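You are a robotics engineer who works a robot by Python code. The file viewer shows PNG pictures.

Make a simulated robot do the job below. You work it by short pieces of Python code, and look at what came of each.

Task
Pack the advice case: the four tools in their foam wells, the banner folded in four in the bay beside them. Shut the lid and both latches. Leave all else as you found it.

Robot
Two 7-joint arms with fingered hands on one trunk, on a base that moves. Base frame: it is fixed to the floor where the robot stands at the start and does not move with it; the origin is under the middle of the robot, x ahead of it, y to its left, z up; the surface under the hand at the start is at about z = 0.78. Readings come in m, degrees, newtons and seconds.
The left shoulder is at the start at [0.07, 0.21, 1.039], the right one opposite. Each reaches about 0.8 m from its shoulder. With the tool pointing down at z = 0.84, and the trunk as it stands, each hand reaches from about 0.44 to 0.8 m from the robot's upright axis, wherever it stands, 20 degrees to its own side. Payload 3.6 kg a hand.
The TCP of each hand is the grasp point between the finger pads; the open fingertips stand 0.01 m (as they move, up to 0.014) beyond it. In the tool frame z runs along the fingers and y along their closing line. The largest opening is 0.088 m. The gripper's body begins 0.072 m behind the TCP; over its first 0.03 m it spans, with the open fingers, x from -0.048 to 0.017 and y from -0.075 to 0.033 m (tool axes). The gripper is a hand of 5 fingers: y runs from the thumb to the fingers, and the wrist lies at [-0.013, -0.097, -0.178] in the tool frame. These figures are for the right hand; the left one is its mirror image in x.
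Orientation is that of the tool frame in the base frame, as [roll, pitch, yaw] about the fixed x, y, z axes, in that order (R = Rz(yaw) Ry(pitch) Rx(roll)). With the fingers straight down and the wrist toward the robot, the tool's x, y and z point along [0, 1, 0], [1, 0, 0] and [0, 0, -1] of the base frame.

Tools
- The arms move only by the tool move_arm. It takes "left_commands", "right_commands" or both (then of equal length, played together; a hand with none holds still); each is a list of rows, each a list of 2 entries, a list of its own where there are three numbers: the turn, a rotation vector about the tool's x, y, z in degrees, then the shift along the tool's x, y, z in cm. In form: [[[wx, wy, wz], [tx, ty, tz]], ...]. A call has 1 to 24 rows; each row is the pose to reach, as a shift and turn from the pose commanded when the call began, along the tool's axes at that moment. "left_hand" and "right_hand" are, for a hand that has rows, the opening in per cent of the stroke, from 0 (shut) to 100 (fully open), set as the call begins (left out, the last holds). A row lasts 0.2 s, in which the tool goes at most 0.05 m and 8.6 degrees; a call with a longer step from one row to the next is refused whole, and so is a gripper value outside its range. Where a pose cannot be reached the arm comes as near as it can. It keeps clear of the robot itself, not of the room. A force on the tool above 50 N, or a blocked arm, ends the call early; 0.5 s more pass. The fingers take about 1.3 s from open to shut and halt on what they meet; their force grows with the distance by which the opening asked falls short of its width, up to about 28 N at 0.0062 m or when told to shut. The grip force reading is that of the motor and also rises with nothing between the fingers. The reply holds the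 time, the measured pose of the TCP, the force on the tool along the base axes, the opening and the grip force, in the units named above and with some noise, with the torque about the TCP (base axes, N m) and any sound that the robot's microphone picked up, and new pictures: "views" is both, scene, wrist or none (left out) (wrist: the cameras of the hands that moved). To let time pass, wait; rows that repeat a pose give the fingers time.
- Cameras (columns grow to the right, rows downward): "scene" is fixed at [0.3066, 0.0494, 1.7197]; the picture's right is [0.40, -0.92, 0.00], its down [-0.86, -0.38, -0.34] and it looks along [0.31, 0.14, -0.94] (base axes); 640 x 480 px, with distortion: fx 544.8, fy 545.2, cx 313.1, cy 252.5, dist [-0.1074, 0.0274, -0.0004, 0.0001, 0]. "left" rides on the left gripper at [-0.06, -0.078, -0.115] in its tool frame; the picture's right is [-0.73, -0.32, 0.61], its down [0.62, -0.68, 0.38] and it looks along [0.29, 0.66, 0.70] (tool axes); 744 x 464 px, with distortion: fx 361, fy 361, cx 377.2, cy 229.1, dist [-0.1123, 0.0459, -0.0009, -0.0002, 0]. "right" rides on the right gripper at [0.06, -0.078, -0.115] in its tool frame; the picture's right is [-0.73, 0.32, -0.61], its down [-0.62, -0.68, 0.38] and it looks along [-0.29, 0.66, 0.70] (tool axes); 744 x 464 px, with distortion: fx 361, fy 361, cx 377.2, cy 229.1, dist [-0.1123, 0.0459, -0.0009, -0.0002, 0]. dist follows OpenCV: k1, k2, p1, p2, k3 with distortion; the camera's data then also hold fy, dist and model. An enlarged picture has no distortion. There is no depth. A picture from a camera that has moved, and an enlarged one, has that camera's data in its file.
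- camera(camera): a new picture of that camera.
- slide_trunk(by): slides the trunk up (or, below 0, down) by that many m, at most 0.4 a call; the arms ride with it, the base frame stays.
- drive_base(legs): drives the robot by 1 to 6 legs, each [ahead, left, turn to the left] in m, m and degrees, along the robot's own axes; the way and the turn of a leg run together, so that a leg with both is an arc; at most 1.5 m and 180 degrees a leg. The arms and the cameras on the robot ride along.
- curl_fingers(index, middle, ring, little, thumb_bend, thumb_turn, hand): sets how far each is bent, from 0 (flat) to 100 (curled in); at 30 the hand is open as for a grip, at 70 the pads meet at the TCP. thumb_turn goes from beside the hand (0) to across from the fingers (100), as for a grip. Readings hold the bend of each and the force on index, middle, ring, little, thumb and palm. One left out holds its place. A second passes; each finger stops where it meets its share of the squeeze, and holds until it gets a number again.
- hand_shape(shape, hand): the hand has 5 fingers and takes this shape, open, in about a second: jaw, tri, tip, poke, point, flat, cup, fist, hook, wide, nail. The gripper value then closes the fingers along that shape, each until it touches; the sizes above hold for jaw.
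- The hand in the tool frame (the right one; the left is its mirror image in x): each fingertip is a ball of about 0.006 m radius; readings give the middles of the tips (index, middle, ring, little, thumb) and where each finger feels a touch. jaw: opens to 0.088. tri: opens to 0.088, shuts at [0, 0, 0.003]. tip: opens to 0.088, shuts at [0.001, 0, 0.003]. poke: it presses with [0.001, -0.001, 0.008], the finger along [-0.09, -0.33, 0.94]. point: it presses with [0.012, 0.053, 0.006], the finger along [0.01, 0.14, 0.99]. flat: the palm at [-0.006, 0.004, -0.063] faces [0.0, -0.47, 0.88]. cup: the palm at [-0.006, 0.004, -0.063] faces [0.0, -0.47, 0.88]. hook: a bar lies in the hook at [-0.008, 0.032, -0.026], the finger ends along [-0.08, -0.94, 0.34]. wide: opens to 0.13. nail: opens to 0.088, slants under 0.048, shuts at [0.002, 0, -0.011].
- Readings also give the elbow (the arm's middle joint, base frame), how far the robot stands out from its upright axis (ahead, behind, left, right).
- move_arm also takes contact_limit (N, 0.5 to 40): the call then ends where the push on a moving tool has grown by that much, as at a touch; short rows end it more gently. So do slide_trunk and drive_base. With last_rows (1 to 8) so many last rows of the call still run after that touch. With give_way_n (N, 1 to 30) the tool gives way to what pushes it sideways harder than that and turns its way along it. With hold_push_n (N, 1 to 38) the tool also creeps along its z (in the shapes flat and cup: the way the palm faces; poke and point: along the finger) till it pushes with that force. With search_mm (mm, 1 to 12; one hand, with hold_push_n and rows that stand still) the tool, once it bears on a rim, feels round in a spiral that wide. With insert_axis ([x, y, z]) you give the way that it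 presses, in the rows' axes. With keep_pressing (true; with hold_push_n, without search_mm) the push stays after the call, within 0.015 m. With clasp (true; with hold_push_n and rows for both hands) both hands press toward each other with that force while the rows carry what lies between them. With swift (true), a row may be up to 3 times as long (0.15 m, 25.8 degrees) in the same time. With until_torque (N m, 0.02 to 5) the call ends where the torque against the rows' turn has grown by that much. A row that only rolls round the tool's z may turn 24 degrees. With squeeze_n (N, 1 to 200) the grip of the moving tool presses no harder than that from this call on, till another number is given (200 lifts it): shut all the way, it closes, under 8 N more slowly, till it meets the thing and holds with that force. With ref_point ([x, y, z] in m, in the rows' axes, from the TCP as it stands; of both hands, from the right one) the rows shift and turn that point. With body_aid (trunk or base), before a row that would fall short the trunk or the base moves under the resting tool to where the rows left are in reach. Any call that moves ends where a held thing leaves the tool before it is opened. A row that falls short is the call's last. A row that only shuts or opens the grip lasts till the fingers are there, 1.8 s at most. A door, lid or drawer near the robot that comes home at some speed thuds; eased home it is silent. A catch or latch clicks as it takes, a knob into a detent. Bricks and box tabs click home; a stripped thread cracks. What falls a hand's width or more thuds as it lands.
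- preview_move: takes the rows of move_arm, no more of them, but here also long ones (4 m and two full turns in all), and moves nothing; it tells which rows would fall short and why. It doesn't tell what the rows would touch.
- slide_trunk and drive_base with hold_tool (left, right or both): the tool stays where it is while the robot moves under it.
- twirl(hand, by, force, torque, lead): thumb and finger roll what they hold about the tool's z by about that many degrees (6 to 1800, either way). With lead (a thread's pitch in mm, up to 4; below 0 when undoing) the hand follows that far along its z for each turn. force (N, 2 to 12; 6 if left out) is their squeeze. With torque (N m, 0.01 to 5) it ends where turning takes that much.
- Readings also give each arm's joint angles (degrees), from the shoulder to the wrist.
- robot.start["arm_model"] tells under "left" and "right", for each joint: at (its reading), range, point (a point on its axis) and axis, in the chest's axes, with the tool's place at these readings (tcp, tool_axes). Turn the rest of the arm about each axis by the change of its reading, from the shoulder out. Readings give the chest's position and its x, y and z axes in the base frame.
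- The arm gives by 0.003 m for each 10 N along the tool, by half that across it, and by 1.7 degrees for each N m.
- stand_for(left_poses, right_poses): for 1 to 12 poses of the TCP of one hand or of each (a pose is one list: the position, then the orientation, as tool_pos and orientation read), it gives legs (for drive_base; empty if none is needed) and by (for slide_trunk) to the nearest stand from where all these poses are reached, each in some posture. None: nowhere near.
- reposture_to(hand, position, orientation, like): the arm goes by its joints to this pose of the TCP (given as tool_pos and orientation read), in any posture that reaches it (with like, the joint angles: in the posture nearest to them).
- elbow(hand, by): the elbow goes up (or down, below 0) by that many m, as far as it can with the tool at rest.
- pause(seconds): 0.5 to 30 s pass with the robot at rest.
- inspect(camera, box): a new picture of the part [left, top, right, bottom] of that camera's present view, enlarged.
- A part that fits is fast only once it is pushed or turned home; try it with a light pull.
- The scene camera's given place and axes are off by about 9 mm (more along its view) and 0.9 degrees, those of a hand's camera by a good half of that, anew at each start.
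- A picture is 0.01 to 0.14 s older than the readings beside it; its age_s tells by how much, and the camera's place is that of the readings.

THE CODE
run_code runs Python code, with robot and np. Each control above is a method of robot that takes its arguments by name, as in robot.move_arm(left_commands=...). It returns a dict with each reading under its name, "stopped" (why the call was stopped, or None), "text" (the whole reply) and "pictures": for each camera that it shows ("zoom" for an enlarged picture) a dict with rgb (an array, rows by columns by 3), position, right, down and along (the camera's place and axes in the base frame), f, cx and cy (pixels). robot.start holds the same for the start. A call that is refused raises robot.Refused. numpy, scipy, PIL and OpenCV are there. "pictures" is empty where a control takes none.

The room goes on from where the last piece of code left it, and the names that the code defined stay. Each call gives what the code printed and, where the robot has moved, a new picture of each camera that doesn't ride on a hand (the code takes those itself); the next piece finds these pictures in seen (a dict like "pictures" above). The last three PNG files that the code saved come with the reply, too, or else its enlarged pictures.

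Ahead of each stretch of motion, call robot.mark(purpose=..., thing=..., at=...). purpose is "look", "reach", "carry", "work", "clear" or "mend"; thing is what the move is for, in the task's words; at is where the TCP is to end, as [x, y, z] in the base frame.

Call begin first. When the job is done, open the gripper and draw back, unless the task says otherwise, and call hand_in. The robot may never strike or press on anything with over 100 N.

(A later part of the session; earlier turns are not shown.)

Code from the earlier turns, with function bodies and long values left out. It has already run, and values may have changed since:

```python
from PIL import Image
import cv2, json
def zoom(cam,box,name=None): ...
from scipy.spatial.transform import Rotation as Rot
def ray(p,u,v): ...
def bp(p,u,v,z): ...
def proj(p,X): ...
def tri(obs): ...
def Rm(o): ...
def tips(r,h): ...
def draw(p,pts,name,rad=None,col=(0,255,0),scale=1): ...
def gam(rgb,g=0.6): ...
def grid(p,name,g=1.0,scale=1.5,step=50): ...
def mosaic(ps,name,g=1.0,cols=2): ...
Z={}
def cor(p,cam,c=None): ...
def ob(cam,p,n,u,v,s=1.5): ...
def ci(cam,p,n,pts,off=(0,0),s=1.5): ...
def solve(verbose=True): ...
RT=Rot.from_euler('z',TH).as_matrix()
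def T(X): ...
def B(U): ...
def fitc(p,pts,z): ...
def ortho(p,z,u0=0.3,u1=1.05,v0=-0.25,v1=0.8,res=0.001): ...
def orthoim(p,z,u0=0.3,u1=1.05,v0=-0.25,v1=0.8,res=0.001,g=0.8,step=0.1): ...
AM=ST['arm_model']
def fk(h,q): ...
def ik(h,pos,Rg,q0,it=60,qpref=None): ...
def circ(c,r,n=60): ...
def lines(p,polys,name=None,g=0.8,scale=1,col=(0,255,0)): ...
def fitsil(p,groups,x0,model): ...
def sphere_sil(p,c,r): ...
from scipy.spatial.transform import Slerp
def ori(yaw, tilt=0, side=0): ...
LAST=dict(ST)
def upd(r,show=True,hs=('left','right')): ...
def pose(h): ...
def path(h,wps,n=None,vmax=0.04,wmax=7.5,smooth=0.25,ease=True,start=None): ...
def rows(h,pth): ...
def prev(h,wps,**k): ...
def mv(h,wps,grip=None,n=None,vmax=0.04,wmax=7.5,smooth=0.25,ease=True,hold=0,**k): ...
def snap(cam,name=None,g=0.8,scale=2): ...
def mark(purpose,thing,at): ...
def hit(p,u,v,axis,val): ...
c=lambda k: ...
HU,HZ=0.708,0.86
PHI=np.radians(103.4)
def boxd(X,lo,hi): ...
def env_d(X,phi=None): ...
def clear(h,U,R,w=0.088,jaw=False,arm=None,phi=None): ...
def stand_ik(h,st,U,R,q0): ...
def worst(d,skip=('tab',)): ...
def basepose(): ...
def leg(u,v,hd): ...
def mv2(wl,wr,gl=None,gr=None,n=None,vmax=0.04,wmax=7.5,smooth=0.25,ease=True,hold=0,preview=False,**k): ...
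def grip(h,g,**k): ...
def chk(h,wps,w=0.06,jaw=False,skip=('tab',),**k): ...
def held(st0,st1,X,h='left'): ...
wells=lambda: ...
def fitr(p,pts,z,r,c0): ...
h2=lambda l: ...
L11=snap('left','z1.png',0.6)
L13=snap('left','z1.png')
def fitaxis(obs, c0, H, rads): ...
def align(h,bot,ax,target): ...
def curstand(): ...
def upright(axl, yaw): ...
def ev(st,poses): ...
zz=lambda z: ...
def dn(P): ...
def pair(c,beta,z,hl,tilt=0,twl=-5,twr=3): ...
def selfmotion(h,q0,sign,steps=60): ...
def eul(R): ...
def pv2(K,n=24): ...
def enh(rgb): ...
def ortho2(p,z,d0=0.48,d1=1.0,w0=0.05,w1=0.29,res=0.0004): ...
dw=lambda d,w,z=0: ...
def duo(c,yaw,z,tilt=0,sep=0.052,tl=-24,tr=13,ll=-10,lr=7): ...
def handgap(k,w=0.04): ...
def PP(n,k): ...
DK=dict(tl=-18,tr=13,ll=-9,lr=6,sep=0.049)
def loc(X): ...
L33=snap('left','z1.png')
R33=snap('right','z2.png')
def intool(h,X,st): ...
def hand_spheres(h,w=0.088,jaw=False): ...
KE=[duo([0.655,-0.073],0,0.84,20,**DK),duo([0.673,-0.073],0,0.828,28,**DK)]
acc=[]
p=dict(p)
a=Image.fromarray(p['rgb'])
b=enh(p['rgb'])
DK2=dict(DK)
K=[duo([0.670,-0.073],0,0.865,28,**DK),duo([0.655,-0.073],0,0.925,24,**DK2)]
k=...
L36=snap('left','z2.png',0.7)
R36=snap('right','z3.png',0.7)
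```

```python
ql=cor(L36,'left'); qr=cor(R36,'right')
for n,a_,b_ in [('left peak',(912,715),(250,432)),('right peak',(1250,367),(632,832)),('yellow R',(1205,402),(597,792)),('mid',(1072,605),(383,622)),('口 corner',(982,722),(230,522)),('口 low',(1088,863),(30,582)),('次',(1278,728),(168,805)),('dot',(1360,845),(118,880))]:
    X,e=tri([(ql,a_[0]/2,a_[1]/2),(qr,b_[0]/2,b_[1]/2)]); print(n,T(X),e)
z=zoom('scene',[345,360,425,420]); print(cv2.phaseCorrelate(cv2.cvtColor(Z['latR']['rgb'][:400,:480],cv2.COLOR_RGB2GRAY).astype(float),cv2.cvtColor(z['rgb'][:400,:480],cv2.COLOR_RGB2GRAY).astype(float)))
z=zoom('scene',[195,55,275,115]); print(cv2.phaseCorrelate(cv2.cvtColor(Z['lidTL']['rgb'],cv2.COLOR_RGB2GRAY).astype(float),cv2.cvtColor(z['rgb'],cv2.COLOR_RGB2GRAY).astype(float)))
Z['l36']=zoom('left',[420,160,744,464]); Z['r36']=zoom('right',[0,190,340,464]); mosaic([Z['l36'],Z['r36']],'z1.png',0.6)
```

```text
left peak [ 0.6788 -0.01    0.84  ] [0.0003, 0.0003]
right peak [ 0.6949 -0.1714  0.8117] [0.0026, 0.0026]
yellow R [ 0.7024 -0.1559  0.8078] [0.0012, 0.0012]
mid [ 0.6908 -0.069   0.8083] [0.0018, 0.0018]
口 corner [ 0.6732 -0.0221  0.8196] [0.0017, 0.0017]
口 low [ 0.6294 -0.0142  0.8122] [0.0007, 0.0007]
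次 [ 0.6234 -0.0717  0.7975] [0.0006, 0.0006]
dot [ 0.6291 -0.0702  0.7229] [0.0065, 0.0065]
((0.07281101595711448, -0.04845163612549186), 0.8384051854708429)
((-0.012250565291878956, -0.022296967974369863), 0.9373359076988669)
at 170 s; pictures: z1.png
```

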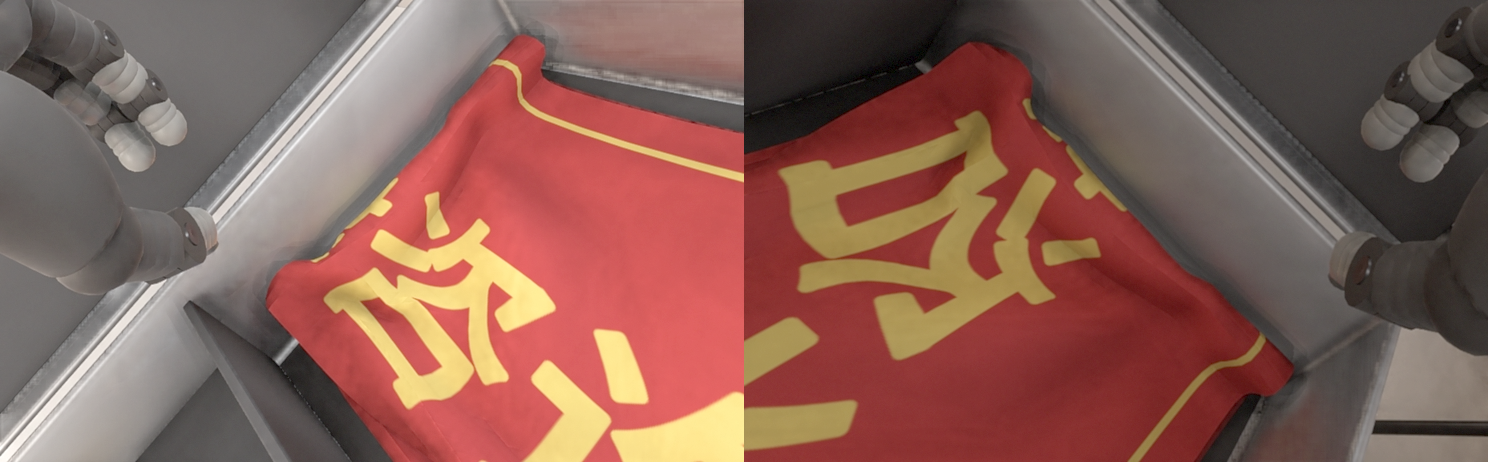

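```python
q=cor(L13,'left')
for n,(u,v) in dict(lid_front_bot=(1027,380),lid_back_bot=(893,467),lid_front_up=(790,25),lid_back_up=(490,10),lid_back_mid=(700,260),case_top=(1105,420),case_top2=(1480,305),case_back=(1062,420),case_bot=(1130,685),case_bot2=(1480,628)).items():
    print(n,hit(q,u/2,v/2,1,0.185))
ql=cor(L33,'left'); qr=cor(R33,'right'); qs_=cor(Z['latR'],'scene')
for n,a_,b_,c_ in [('R tip right',(1358,656),(330,945),(1111-744,862-480)),('R tip left',(1319,712),(277,917),(983-744,849-480)),('R hook right',(1308,621),(383,912),(1119-744,772-480)),('R hook left',(1262,678),(326,870),(990-744,756-480)),('R root left',(1166,628),(398,780),(1001-744,592-480))]:
    o=[(ql,a_[0]/2,a_[1]/2),(qs_,*c_)]+([(qr,b_[0]/2,b_[1]/2)] if b_[1]<925 else [])
    X,e=tri(o); print(n,T(X),e)
ql=cor(L11,'left'); qs_=cor(Z['latL'],'scene')
for n,a_,c_ in [('L hook right',(1405,440),(367,779-480)),('L hook left',(1398,675),(243,765-480)),('L root left',(1110,640),(281,612-480)),('L barrel left',(1055,622),(281,596-480)),('L plate left',(1007,636),(262,565-480))]:
    X,e=tri([(ql,a_[0]/2,a_[1]/2),(qs_,*c_)]); print(n,T(X),e)
print('handle',T(tri([(cor(L33,'left'),1122/2,795/2),(cor(R33,'right'),215/2,718/2)])[0]))
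```

```text
lid_front_bot [0.7064 0.185  0.871 ]
lid_back_bot [0.7291 0.185  0.8628]
lid_front_up [0.7195 0.185  0.9258]
lid_back_up [0.7483 0.185  0.9411]
lid_back_mid [0.7409 0.185  0.9056]
case_top [0.697  0.185  0.8595]
case_top2 [0.648  0.185  0.8599]
case_back [0.703 0.185 0.862]
case_bot [0.701  0.185  0.7853]
case_bot2 [0.636  0.185  0.7799]
R tip right [ 0.3876 -0.1305  0.837 ] [0.0005, 0.0005]
R tip left [ 0.3867 -0.1049  0.8445] [0.0004, 0.0006, 0.0005]
R hook right [ 0.4043 -0.1294  0.8466] [0.0008, 0.0006, 0.0005]
R hook left [ 0.4046 -0.1057  0.8398] [0.0002, 0.0013, 0.0014]
R root left [ 0.4391 -0.1044  0.8316] [0.001, 0.0002, 0.0009]
L hook right [0.4035 0.1103 0.8475] [0.0004, 0.0004]
L hook left [0.4031 0.1354 0.8489] [0.0003, 0.0003]
L root left [0.4349 0.1355 0.8329] [0.0017, 0.0017]
L barrel left [0.4386 0.1352 0.841 ] [0.0001, 0.0001]
L plate left [0.4434 0.139  0.8453] [0.0006, 0.0006]
handle [ 0.4165 -0.0445  0.8288]
at 170 s; pictures: none, as the robot has not moved
```

```python
ps=snap('scene','s.png',0.8,2)
pl=snap('left','l.png',0.8,2)
pr=snap('right','r.png',0.8,2)
print(LAST['left_fingertips'],LAST['right_fingertips'])
print(LAST['trunk travel left (down, up)'],LAST['stands out'])
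```

```text
[[-0.0064, 0.0163, 0.0032], [0.0073, 0.0177, 0.0024], [0.0204, -0.0059, -0.0457], [0.0306, -0.0068, -0.0523], [-0.0002, -0.0194, 0.0017]] [[0.0083, 0.0174, 0.0031], [-0.0069, 0.0173, 0.0026], [-0.0207, -0.0064, -0.0457], [-0.031, -0.0072, -0.0525], [-0.0007, -0.0185, 0.0019]]
[-0.672, 0.268] [0.706, 0.267, 0.394, 0.433]
at 170 s; pictures: s.png, l.png, r.png
```

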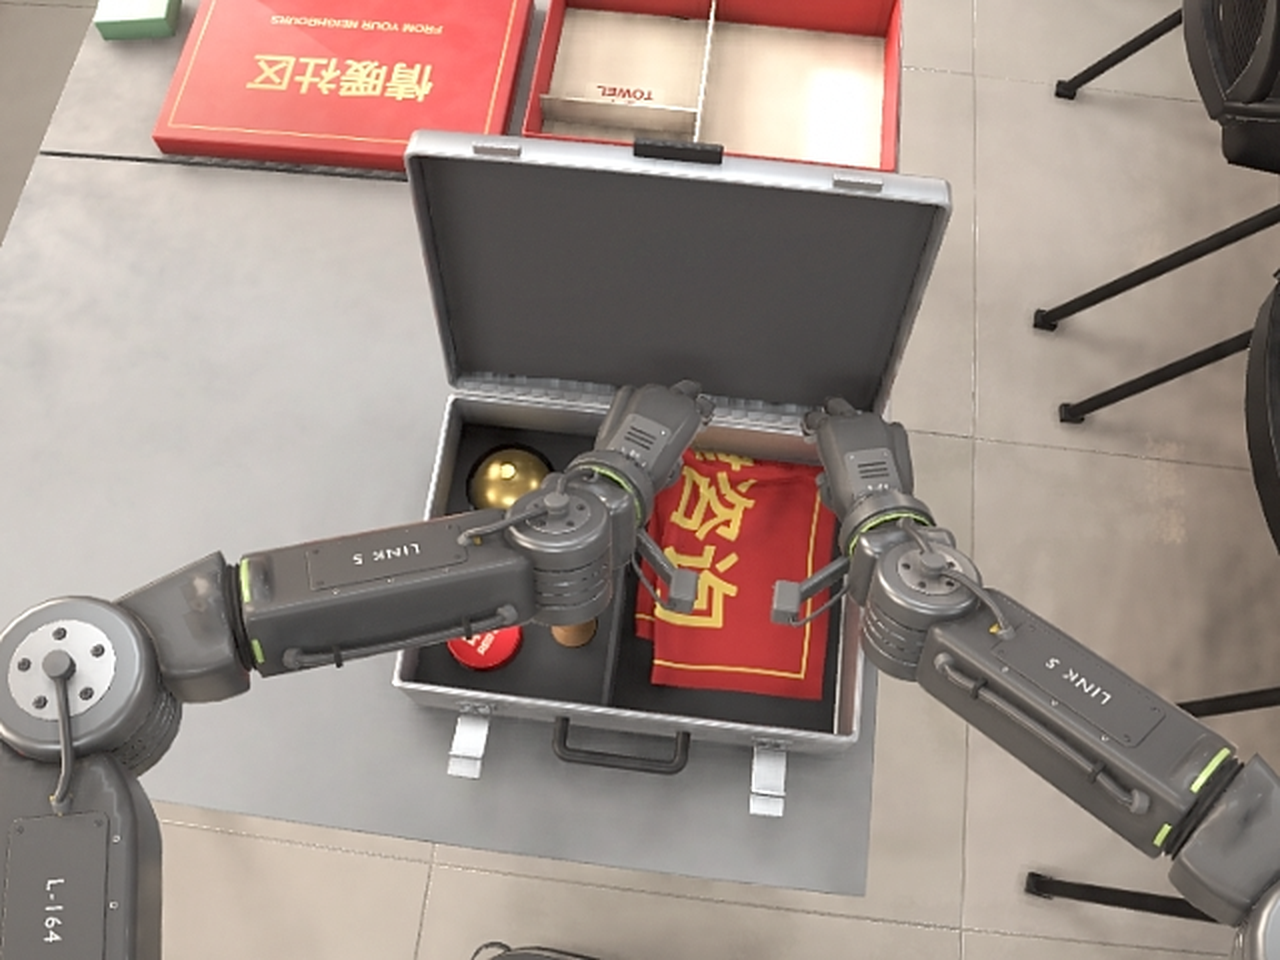

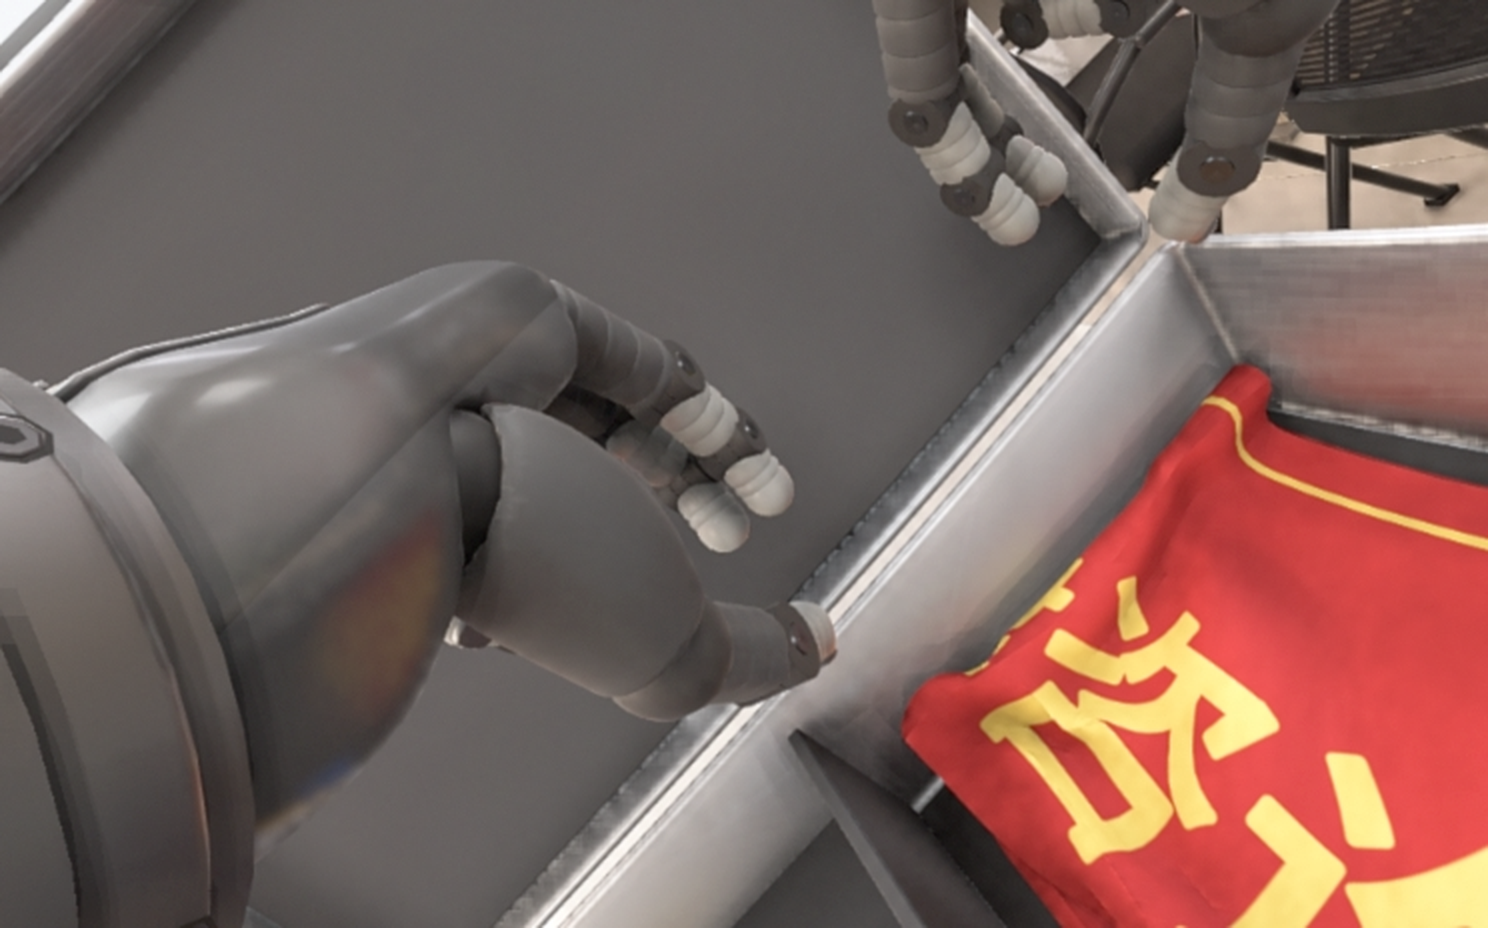

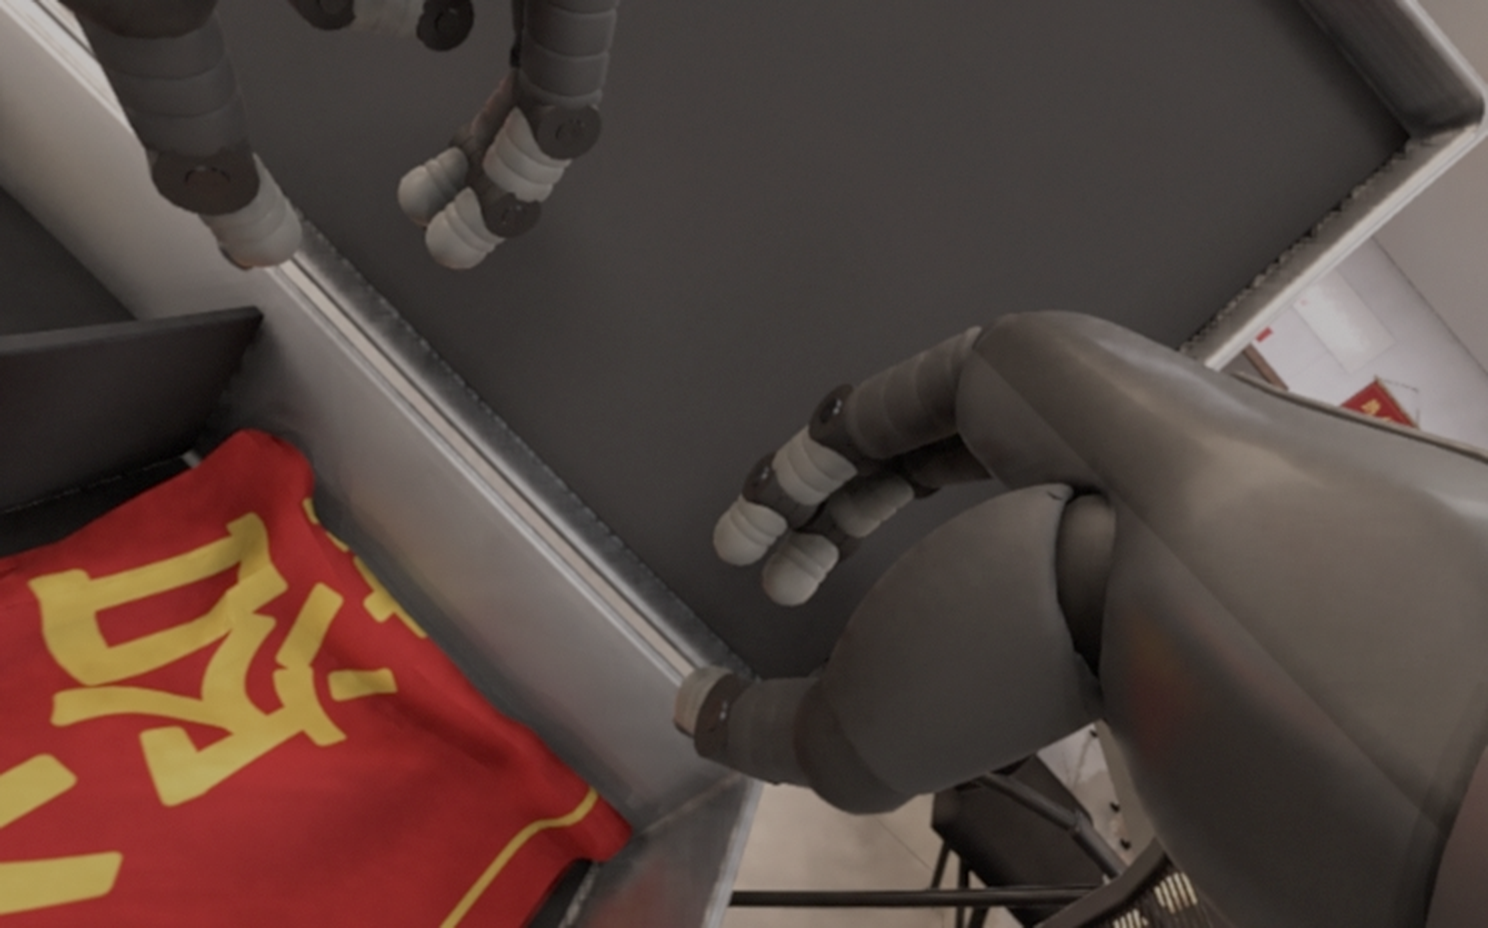

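```python
print(HU,HZ,np.degrees(PHI),curstand())
def Rlid(h,inw,pitch,roll=0):
    # tool z inward by inw deg from ahead, handshake; then pitched down about v by pitch; roll about u
    s=1 if h=='left' else -1
    a=np.radians(inw); z=np.array([np.cos(a),-s*np.sin(a),0]); y=np.array([np.sin(a),s*np.cos(a),0]); x=np.cross(y,z)
    R=np.stack([x,y,z],1)
    R=Rot.from_euler('y',pitch,degrees=True).as_matrix()@Rot.from_euler('x',s*roll,degrees=True).as_matrix()@R
    return RT@R
def lidpt(phi,r,t=0.013,hu=0.708,hz=0.863):
    p=np.radians(phi); return np.array([hu-r*np.cos(p)+t*np.sin(p),0,hz+r*np.sin(p)+t*np.cos(p)])
print(lidpt(103.4,0.17),lidpt(0,0.17))
st=curstand()
q0={'left':np.array(LAST['left_joint angles']),'right':np.array(LAST['right_joint angles'])}
print(AM['left']['range'])
for inw,pitch,roll in [(62,0,0),(62,20,0),(62,35,0),(50,20,0),(50,35,0),(62,20,20),(55,30,20),(55,20,35)]:
    for h,v in (('left',0.195),('right',-0.19)):
        q=q0[h]; out=[]
        for phi in (103.4,70,35,0):
            U=lidpt(phi,0.17); U[1]=v
            R=Rlid(h,inw,pitch,roll)
            q,e,arm=stand_ik(h,st,U,R,q)
            out.append(f"{e:.3f} {q.round(0).astype(int).tolist()}")
        print(inw,pitch,roll,h,(RT.T@R)[:,2].round(2),out)
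```

```text
0.708 0.86 103.4 (np.float64(0.0007298419917167375), np.float64(0.0033026965788544266), np.float64(-4.1), np.float64(1.1368))
[0.76   0.     1.0254] [0.538 0.    0.876]
[[-66.0, 170.0], [-23.0, 147.0], [-147.0, 147.0], [2.0, 144.0], [-164.0, 164.0], [-81.0, 81.0], [-172.0, 172.0]]
62 0 0 left [ 0.47 -0.88  0.  ] ['0.000 [64, 45, -68, 66, 41, 5, 121]', '0.000 [32, 51, -32, 97, 34, -11, 114]', '0.000 [4, 49, -13, 112, 23, -10, 116]', '0.000 [-7, 42, -13, 106, 16, 3, 112]']
62 0 0 right [0.47 0.88 0.  ] ['0.000 [75, 31, -85, 54, 49, 12, 122]', '0.000 [45, 42, -44, 90, 43, -10, 104]', '0.000 [20, 43, -28, 106, 31, -11, 106]', '0.000 [8, 40, -29, 100, 26, 3, 103]']
62 20 0 left [ 0.44 -0.88 -0.16] ['0.000 [78, 48, -82, 68, 91, -14, 90]', '0.000 [69, 65, -75, 99, 47, -19, 135]', '0.000 [43, 74, -59, 116, 14, -20, 162]', '0.000 [10, 66, -38, 114, -11, -16, 170]']
62 20 0 right [ 0.44  0.88 -0.16] ['0.000 [105, 23, -143, 56, 74, 16, 151]', '0.000 [117, 38, -146, 91, 129, 18, 87]', '0.000 [113, 50, -145, 110, 141, 28, 61]', '0.000 [96, 51, -142, 108, 129, 38, 63]']
62 35 0 left [ 0.38 -0.88 -0.27] ['0.000 [79, 44, -74, 63, 92, -36, 92]', '0.000 [78, 63, -79, 95, 75, -33, 118]', '0.000 [68, 75, -81, 115, 52, -27, 140]', '0.000 [48, 75, -77, 115, 18, -20, 164]']
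62 35 0 right [ 0.38  0.88 -0.27] ['0.000 [89, 28, -95, 49, 117, -30, 78]', '0.000 [106, 46, -119, 87, 92, -16, 118]', '0.000 [96, 60, -113, 109, 46, -20, 154]', '0.000 [71, 62, -100, 110, 17, -19, 169]']
50 20 0 left [ 0.6  -0.77 -0.22] ['0.000 [67, 46, -64, 77, 39, -30, 131]', '0.000 [56, 61, -58, 106, 27, -39, 147]', '0.000 [38, 70, -54, 123, 6, -41, 166]', '0.000 [9, 63, -38, 120, -15, -35, 170]']
50 20 0 right [ 0.6   0.77 -0.22] ['0.000 [78, 34, -80, 67, 43, -24, 133]', '0.000 [69, 49, -72, 99, 27, -37, 149]', '0.000 [54, 59, -69, 117, 9, -40, 162]', '0.000 [33, 57, -62, 115, -12, -36, 170]']
50 35 0 left [ 0.53 -0.77 -0.37] ['0.000 [77, 44, -70, 72, 61, -43, 118]', '0.000 [72, 60, -69, 102, 52, -49, 137]', '0.000 [61, 72, -70, 121, 35, -46, 154]', '0.000 [46, 72, -74, 122, 11, -41, 170]']
50 35 0 right [ 0.53  0.77 -0.37] ['0.000 [90, 30, -93, 59, 77, -33, 117]', '0.000 [93, 48, -97, 94, 56, -38, 144]', '0.000 [85, 59, -97, 115, 35, -42, 161]', '0.000 [65, 60, -92, 116, 13, -40, 170]']
62 20 20 left [ 0.34 -0.83 -0.44] ['0.000 [83, 46, -82, 64, 92, -27, 72]', '0.000 [85, 64, -88, 97, 65, -26, 106]', '0.000 [72, 75, -85, 116, 36, -25, 131]', '0.000 [48, 74, -78, 116, -1, -21, 158]']
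62 20 20 right [ 0.34  0.83 -0.44] ['0.000 [90, 29, -98, 51, 116, -23, 56]', '0.000 [108, 45, -123, 89, 66, -10, 121]', '0.000 [88, 61, -104, 110, 33, -22, 138]', '0.000 [64, 63, -92, 110, 5, -21, 153]']
55 30 20 left [ 0.36 -0.77 -0.53] ['0.000 [83, 44, -79, 65, 77, -39, 88]', '0.000 [82, 61, -81, 97, 63, -42, 111]', '0.000 [73, 73, -82, 118, 44, -39, 129]', '0.000 [58, 74, -85, 119, 17, -33, 148]']
55 30 20 right [ 0.36  0.77 -0.53] ['0.000 [94, 27, -102, 52, 101, -30, 79]', '0.000 [107, 44, -116, 89, 72, -25, 119]', '0.000 [101, 57, -115, 111, 41, -31, 142]', '0.000 [82, 60, -110, 113, 15, -31, 157]']
55 20 35 left [ 0.38 -0.67 -0.64] ['0.000 [85, 45, -84, 69, 68, -33, 83]', '0.000 [84, 62, -84, 100, 51, -39, 105]', '0.000 [73, 73, -84, 120, 31, -40, 123]', '0.000 [57, 73, -86, 121, 3, -37, 142]']
55 20 35 right [ 0.38  0.67 -0.64] ['0.000 [97, 28, -108, 57, 91, -21, 76]', '0.000 [106, 45, -114, 92, 53, -26, 118]', '0.000 [96, 58, -110, 113, 28, -35, 134]', '0.000 [78, 60, -106, 115, 3, -35, 148]']
at 170 s; pictures: none, as the robot has not moved
```

```python
a=zoom('scene',[200,325,280,400]); b=zoom('scene',[345,345,425,420]); c=zoom('scene',[290,50,400,110])
mosaic([a,b],'m.png',1.1)
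Image.fromarray(c['rgb']).save('tab.png')
print(Z.keys())
```

```text
dict_keys(['a', 'b', 'c', 'd', 'la', 'lb', 'lc', 'ld', 'ch', 'rch', 'bell', 'ink', 'odd', 'lidtop', 'l1a', 'l1b', 'l1c', 'l1d', 's1', 'lidTL', 'lidTR', 'lidBL', 'lidBR', 'lidmid', 'latL', 'latR', 'rl', 's2', 's2r', 'l3a', 'l3b', 's6', 's7', 'l8', 's8', 'l9', 'l10', 's10', 's12', 'l12', 'l14', 'l15', 's15', 'l17', 'l18', 'l19', 's19', 's21', 's27', 'r27', 's31', 's34', 's34b', 's35', 's35h', 's36', 'l36', 'r36'])
at 170 s; pictures: m.png, tab.png
```

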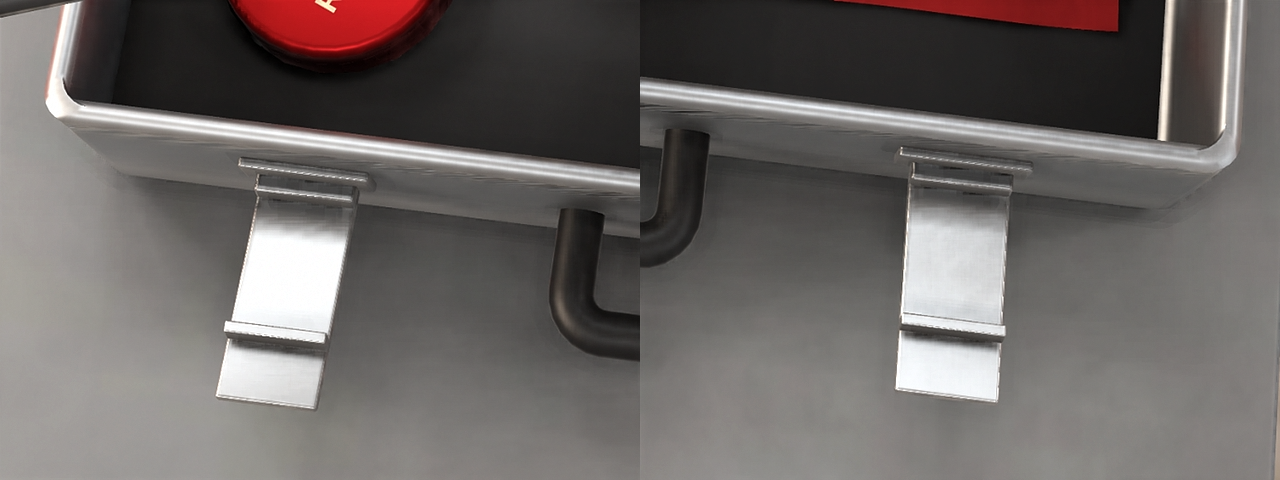

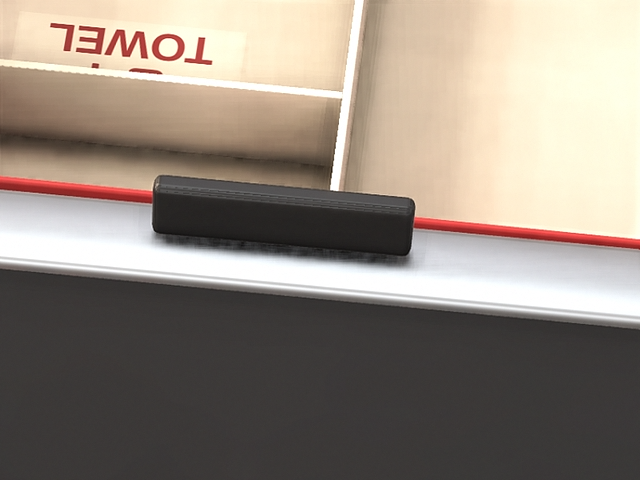

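```python
for yaw,tilt,side in [(13,24,6),(13,28,0),(20,30,0),(25,30,8),(10,32,5),(0,30,5),(30,25,5)]:
    R=ori(yaw,tilt,side)
    print(yaw,tilt,side,[worst(clear('right',U,R,0.0)) for U in [(0.652,-0.018,0.86),(0.662,-0.016,0.828),(0.674,-0.016,0.812),(0.68,-0.018,0.812)]])
RL=Rlid('left',62,10,12); RR=Rlid('right',62,10,12)
print((RT.T@RL).round(2))
Rp=ori(13,28,3)
WL=[((0.645,0.10,0.955),None),((0.68,0.235,1.0),None),((0.748,0.235,1.022),RL)]
Ra=pose('left')[1]; sl=Slerp([0,1],Rot.from_matrix([Ra,RL]))
WL=[((0.645,0.10,0.955),sl(0.3).as_matrix()),((0.68,0.235,1.0),sl(0.75).as_matrix()),((0.748,0.235,1.022),RL)]
WR=[((0.648,-0.09,0.915),None),((0.645,-0.03,0.885),Rp),((0.652,-0.018,0.858),Rp)]
n=len(path('left',WL)); print(n)
PL=path('left',WL,n); PR=path('right',WR,n)
for (a,Ra_),(b,Rb_) in zip(PL,PR):
    sa=hand_spheres('left',0.024); sb=hand_spheres('right',0.024)
    Xa=a+sa[:,:3]@Ra_.T; Xb=b+sb[:,:3]@Rb_.T
    g=(np.linalg.norm(Xa[:,None]-Xb[None],axis=2)-sa[:,3][:,None]-sb[:,3][None]).min()
    print(T(a),T(b),round(g,3),worst(clear('left',T(a),Ra_,0.024)),worst(clear('right',T(b),Rb_,0.024)))
mv2(WL,WR,n=n,preview=True)
```

```text
13 24 6 [('div', (0.021, 0)), ('wb', (0.016, 6)), ('wb', (0.004, 6)), ('wb', (-0.002, 6))]
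13 28 0 [('div', (0.021, 0)), ('div', (0.017, 2)), ('wb', (0.007, 6)), ('wb', (0.001, 6))]
20 30 0 [('div', (0.021, 0)), ('div', (0.017, 1)), ('wb', (0.008, 6)), ('wb', (0.002, 6))]
25 30 8 [('div', (0.021, 0)), ('div', (0.016, 0)), ('wb', (0.005, 6)), ('wb', (-0.001, 6))]
10 32 5 [('div', (0.022, 0)), ('div', (0.018, 0)), ('div', (0.005, 26)), ('wb', (0.003, 6))]
0 30 5 [('div', (0.023, 0)), ('div', (0.019, 0)), ('wb', (0.01, 6)), ('wb', (0.004, 6))]
30 25 5 [('div', (0.02, 0)), ('wb', (0.015, 6)), ('wb', (0.003, 6)), ('wb', (-0.003, 6))]
[[-0.17  0.89  0.43]
 [ 0.21  0.46 -0.86]
 [-0.96 -0.06 -0.26]]
12
[0.654  0.0008 0.9294] [ 0.655  -0.1222  0.9227] 0.041 ('lid', (0.045, 4)) ('lid', (0.042, 4))
[0.6507 0.0369 0.9387] [ 0.6524 -0.1102  0.9199] 0.073 ('lid', (0.049, 5)) ('lid', (0.044, 4))
[0.6478 0.0727 0.948 ] [ 0.6506 -0.0986  0.9159] 0.106 ('lid', (0.054, 5)) ('lid', (0.045, 4))
[0.6485 0.1053 0.9572] [ 0.6494 -0.0871  0.9112] 0.138 ('lid', (0.055, 5)) ('lid', (0.045, 4))
[0.6538 0.1341 0.9664] [ 0.648  -0.0756  0.9067] 0.168 ('lid', (0.051, 5)) ('lid', (0.046, 4))
[0.6609 0.1614 0.9755] [ 0.647  -0.0643  0.9017] 0.197 ('lid', (0.046, 5)) ('lid', (0.046, 4))
[0.668  0.1886 0.9845] [ 0.6467 -0.0539  0.8955] 0.215 ('lid', (0.044, 4)) ('lid', (0.044, 4))
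[0.6758 0.2148 0.9936] [ 0.6471 -0.0444  0.8883] 0.234 ('lid', (0.046, 0)) ('wb', (0.042, 4))
[0.6901 0.2309 1.0022] [ 0.6473 -0.0346  0.8815] 0.244 ('lid', (0.048, 0)) ('wb', (0.038, 4))
[0.7121 0.235  1.0104] [ 0.648  -0.0256  0.8738] 0.247 ('lid', (0.044, 0)) ('wb', (0.033, 4))
[0.7369 0.235  1.0184] [ 0.6507 -0.0202  0.863 ] 0.253 ('lid', (0.037, 8)) ('div', (0.026, 0))
[0.748 0.235 1.022] [ 0.652 -0.018  0.858] 0.258 ('lid', (0.032, 8)) ('div', (0.021, 0))
every row is in reach
left fingertips at the last pose, as now bent (base frame): [[0.665, 0.447, 1.027], [0.663, 0.45, 1.013], [0.61, 0.47, 1.014], [0.604, 0.475, 1.007], [0.638, 0.424, 1.022]]
right fingertips at the last pose, as now bent (base frame): [[0.64, 0.182, 0.863], [0.648, 0.169, 0.862], [0.619, 0.134, 0.894], [0.621, 0.123, 0.898], [0.617, 0.16, 0.847]]
at 170 s; pictures: scene
```

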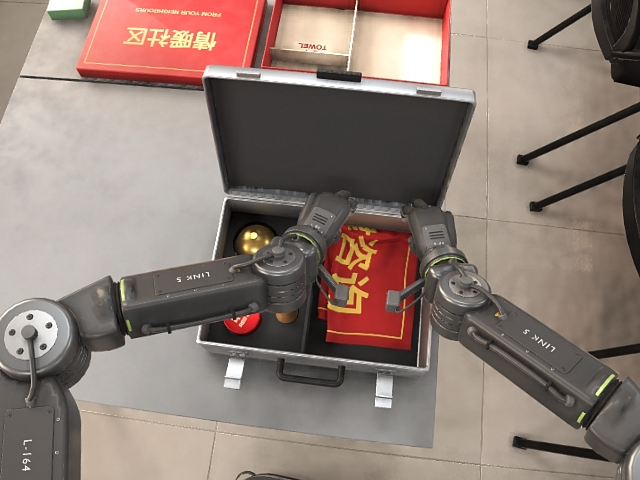

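```python
Rp=ori(8,29,3)
WR=[((0.648,-0.09,0.915),None),((0.645,-0.03,0.885),Rp),((0.650,-0.018,0.858),Rp)]
mark('reach','banner',(0.650,-0.018,0.858))
r=mv2(WL,WR,gr=0,n=13)
pr=snap('right','r.png',0.75,2); pl=snap('left','l.png',0.8,2)
print(r['right_fingertips'])
```

```text
t 174.1 stopped None
  left T [0.7472 0.2358 1.0227] y [ 0.89  0.46 -0.06] z [ 0.43 -0.86 -0.26] F [-0.3 -0.1  0.1] w 0.0241 ff [0.1, 0.1, 0.0, 0.1, 0.0, 0.0] q [79.3, 54.2, -86.0, 71.1, 112.9, -8.6, 55.5]
  right T [ 0.6498 -0.0173  0.8566] y [0.87 0.13 0.48] z [ 0.47  0.12 -0.87] F [-0.2 -0.3 -0.3] w 0.0 ff [0.1, 0.0, 0.1, 0.1, 0.0, 0.0] q [80.3, 17.3, -107.9, 83.8, 6.0, -49.8, 101.5]
   ["left joints allow a turn about the tool's z of: [0.0, -80.0]", "right joints allow a turn about the tool's z of: [120.0, -120.0]"]
[[0.0063, -0.0038, 0.0015], [-0.0085, -0.0085, -0.0024], [-0.0203, -0.0039, -0.0553], [-0.0311, -0.0054, -0.0594], [0.0003, 0.0073, -0.0026]]
at 174 s; pictures: scene, r.png, l.png
```

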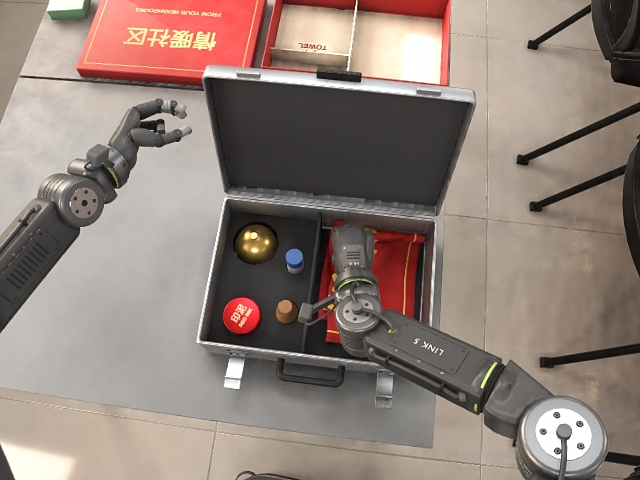

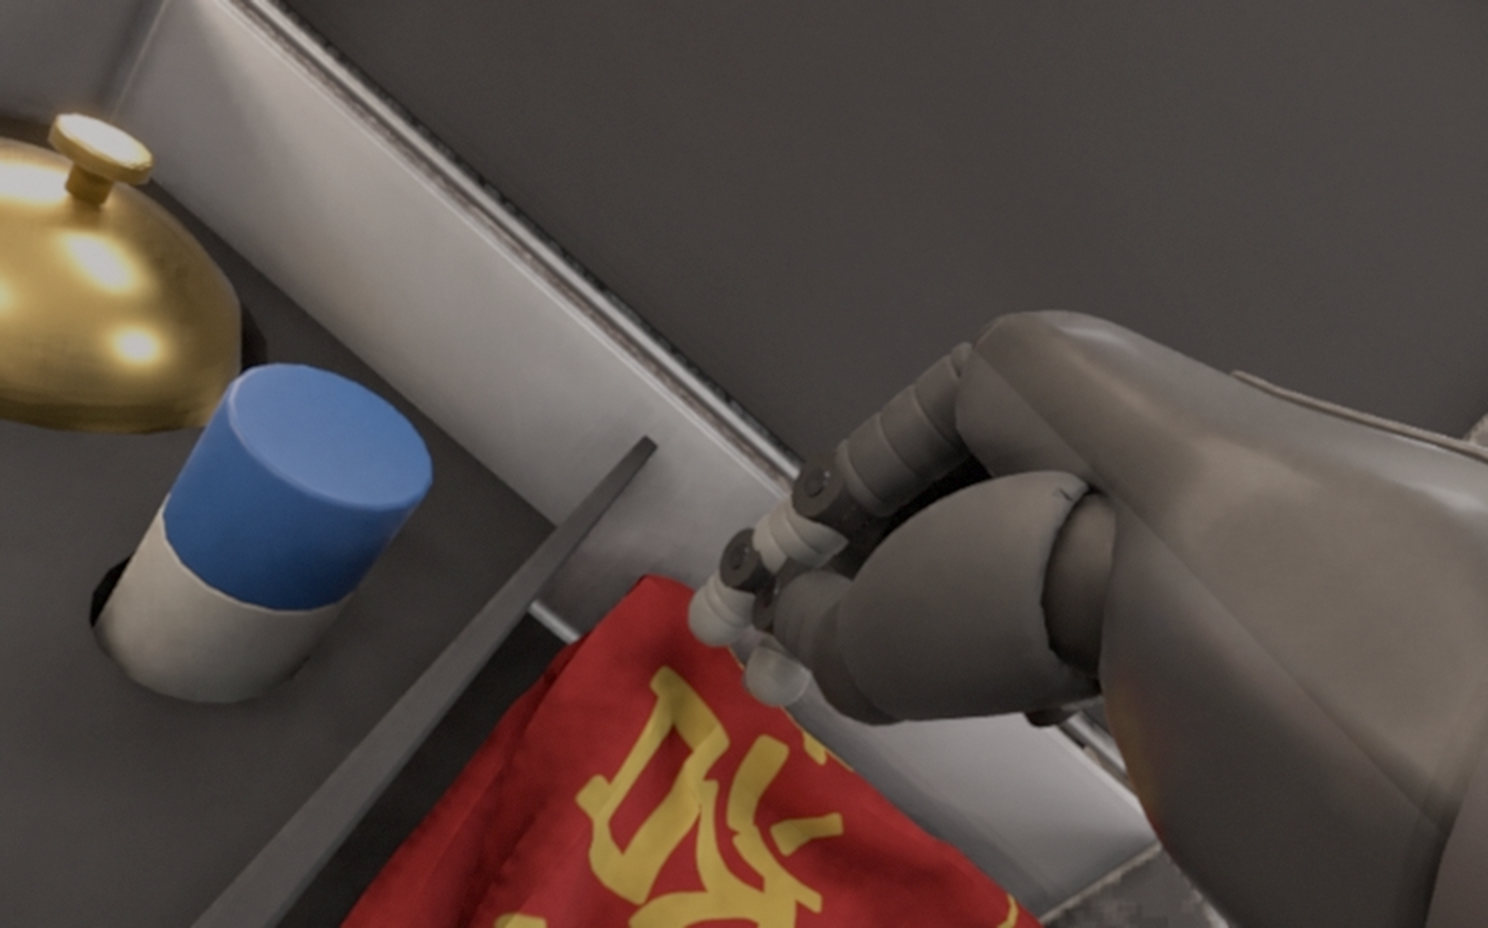

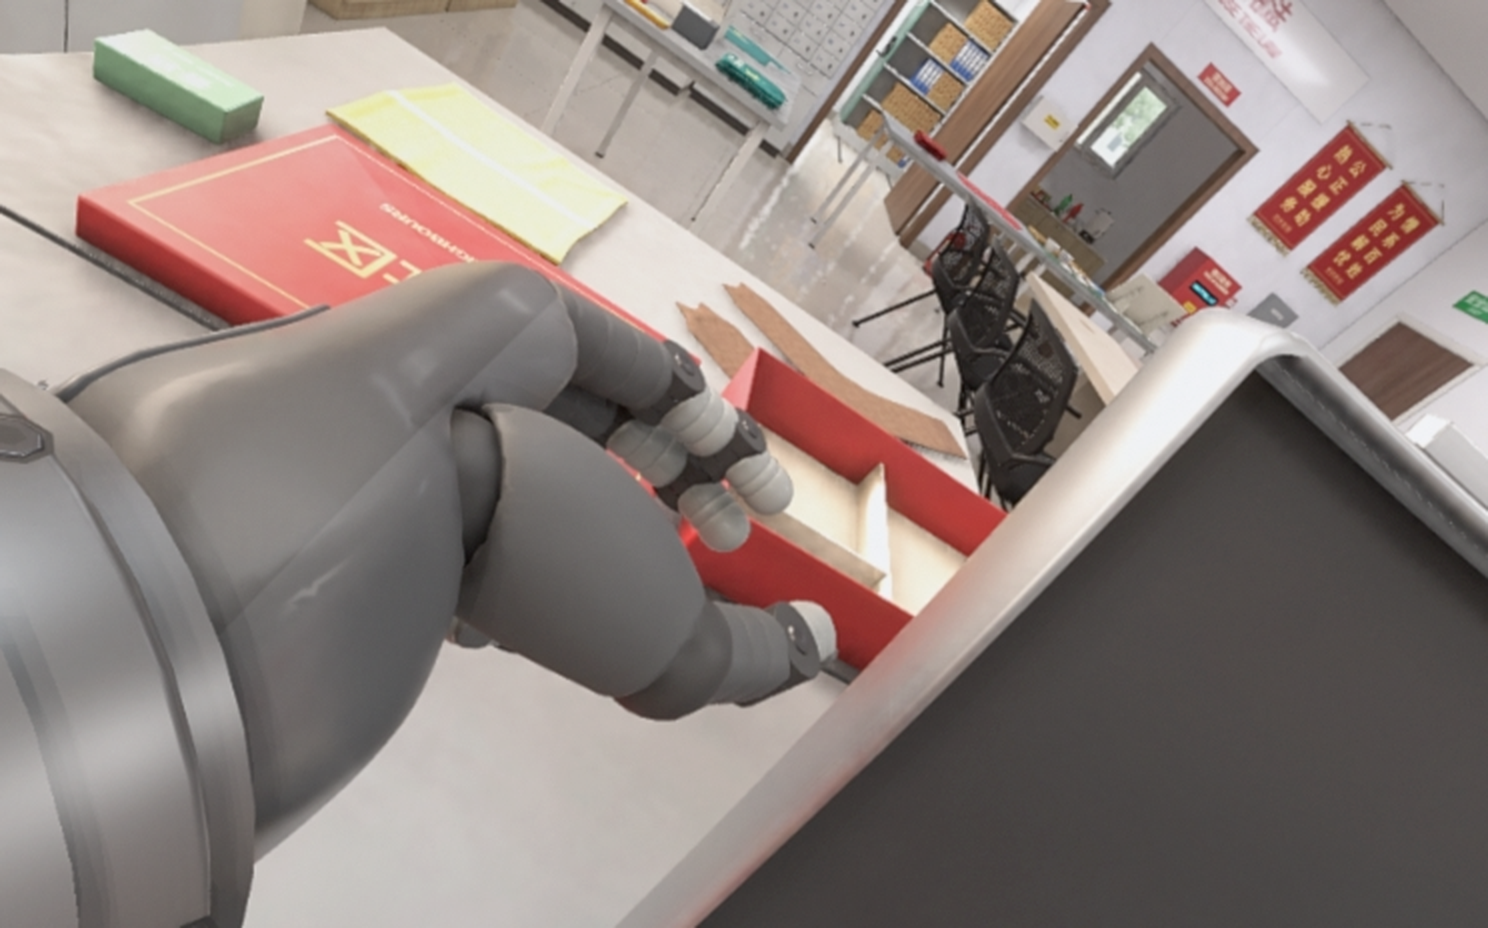

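```python
mark('work','banner',(0.674,-0.016,0.812))
r=mv('right',[((0.663,-0.016,0.832),None),((0.674,-0.016,0.812),None)],n=6,contact_limit=3)
pr=snap('right','r.png',0.7,2)
s=zoom('scene',[300,190,450,300],'s.png')
```

```text
t 176.8 stopped None
  right T [ 0.6755 -0.0163  0.8132] y [0.87 0.13 0.48] z [ 0.47  0.12 -0.87] F [0.9 0.9 0.2] w 0.0 ff [0.0, 0.0, 0.0, 0.0, 0.1, 0.1] q [75.2, 12.3, -108.5, 70.3, 1.2, -42.4, 104.5]
   ["right joints allow a turn about the tool's z of: [90.0, -90.0]"]
at 177 s; pictures: scene, r.png, s.png
```

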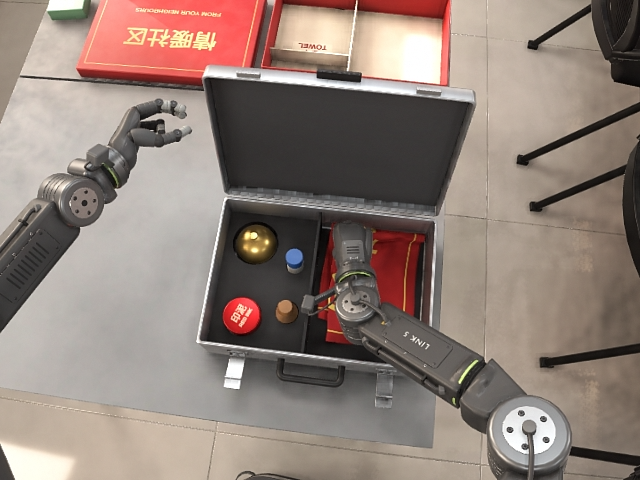

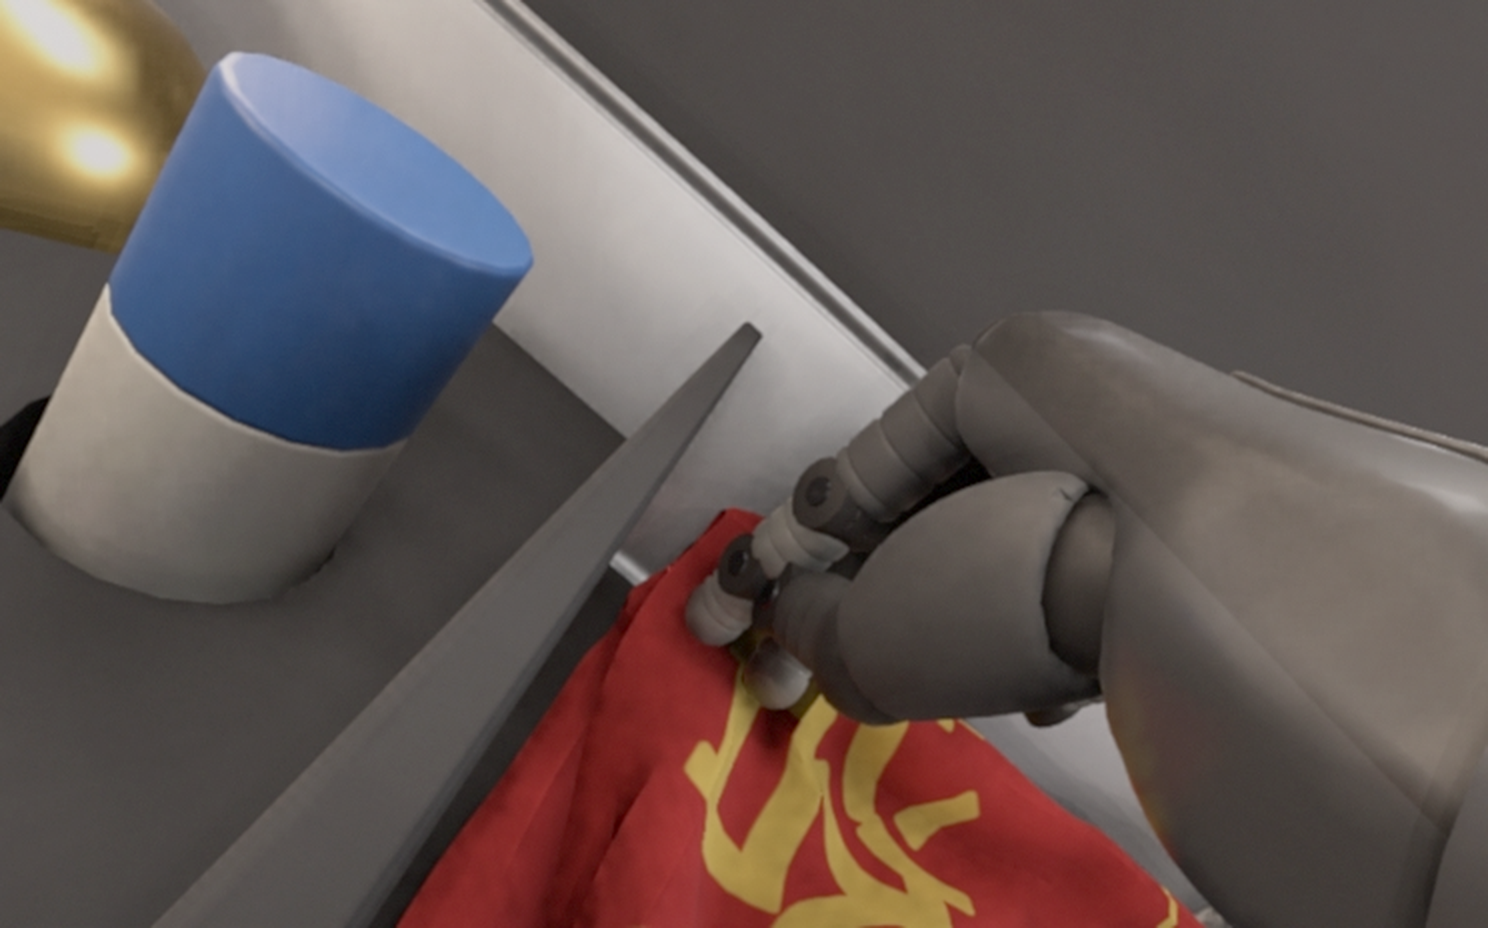

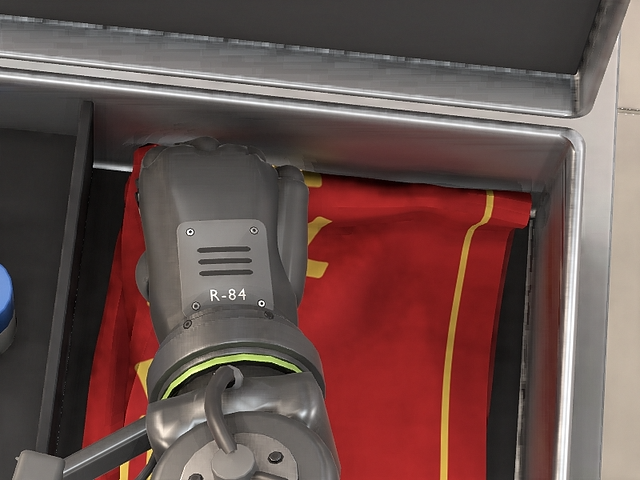

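```python
c=cor(pr,'right')
print(hit(c,368,256,0,0.699), hit(c,368,256,0,0.695))
cs=cor(s,'scene'); print(hit(cs,148,146,0,0.699))
print([T(x) for x in [tri([(c,366,256),(cs,148,146)])[0]]],tri([(c,366,256),(cs,148,146)])[1])
Ra=pose('right')[1]; sl=Slerp([0,1],Rot.from_matrix([Ra,RR]))
WR=[((0.665,-0.018,0.85),None),((0.645,-0.05,0.92),sl(0.15).as_matrix()),((0.65,-0.14,0.965),sl(0.45).as_matrix()),((0.68,-0.23,1.0),sl(0.8).as_matrix()),((0.757,-0.225,1.024),RR)]
for b,Rb_ in path('right',WR): print(T(b),worst(clear('right',T(b),Rb_,0.0)))
prev('right',WR)
```

```text
[ 0.699  -0.005   0.8206] [ 0.695  -0.0044  0.8222]
[ 0.699  -0.006   0.8137]
[array([ 0.6963, -0.0051,  0.8209])] [0.0011, 0.0011]
[ 0.6696 -0.0174  0.8338] ('wb', (0.014, 5))
[ 0.6595 -0.028   0.8694] ('wb', (0.029, 4))
[ 0.6507 -0.044   0.902 ] ('lid', (0.051, 4))
[ 0.6468 -0.0662  0.926 ] ('lid', (0.061, 4))
[ 0.6474 -0.0936  0.9418] ('lid', (0.063, 5))
[ 0.6494 -0.1217  0.9557] ('lid', (0.064, 5))
[ 0.6538 -0.1483  0.9678] ('lid', (0.063, 5))
[ 0.6611 -0.1732  0.9779] ('lid', (0.058, 5))
[ 0.6692 -0.1975  0.9874] ('lid', (0.056, 0))
[ 0.6814 -0.218   0.9971] ('lid', (0.054, 0))
[ 0.7056 -0.2271  1.0076] ('lid', (0.045, 0))
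[ 0.7406 -0.2261  1.0189] ('lid', (0.033, 8))
[ 0.757 -0.225  1.024] ('lid', (0.031, 8))
every row is in reach
right fingertips at the last pose, as now bent (base frame): [[0.785, 0.0, 1.029], [0.777, -0.007, 1.016], [0.772, -0.06, 1.017], [0.769, -0.066, 1.008], [0.795, -0.008, 1.023]]
at 177 s; pictures: scene
```

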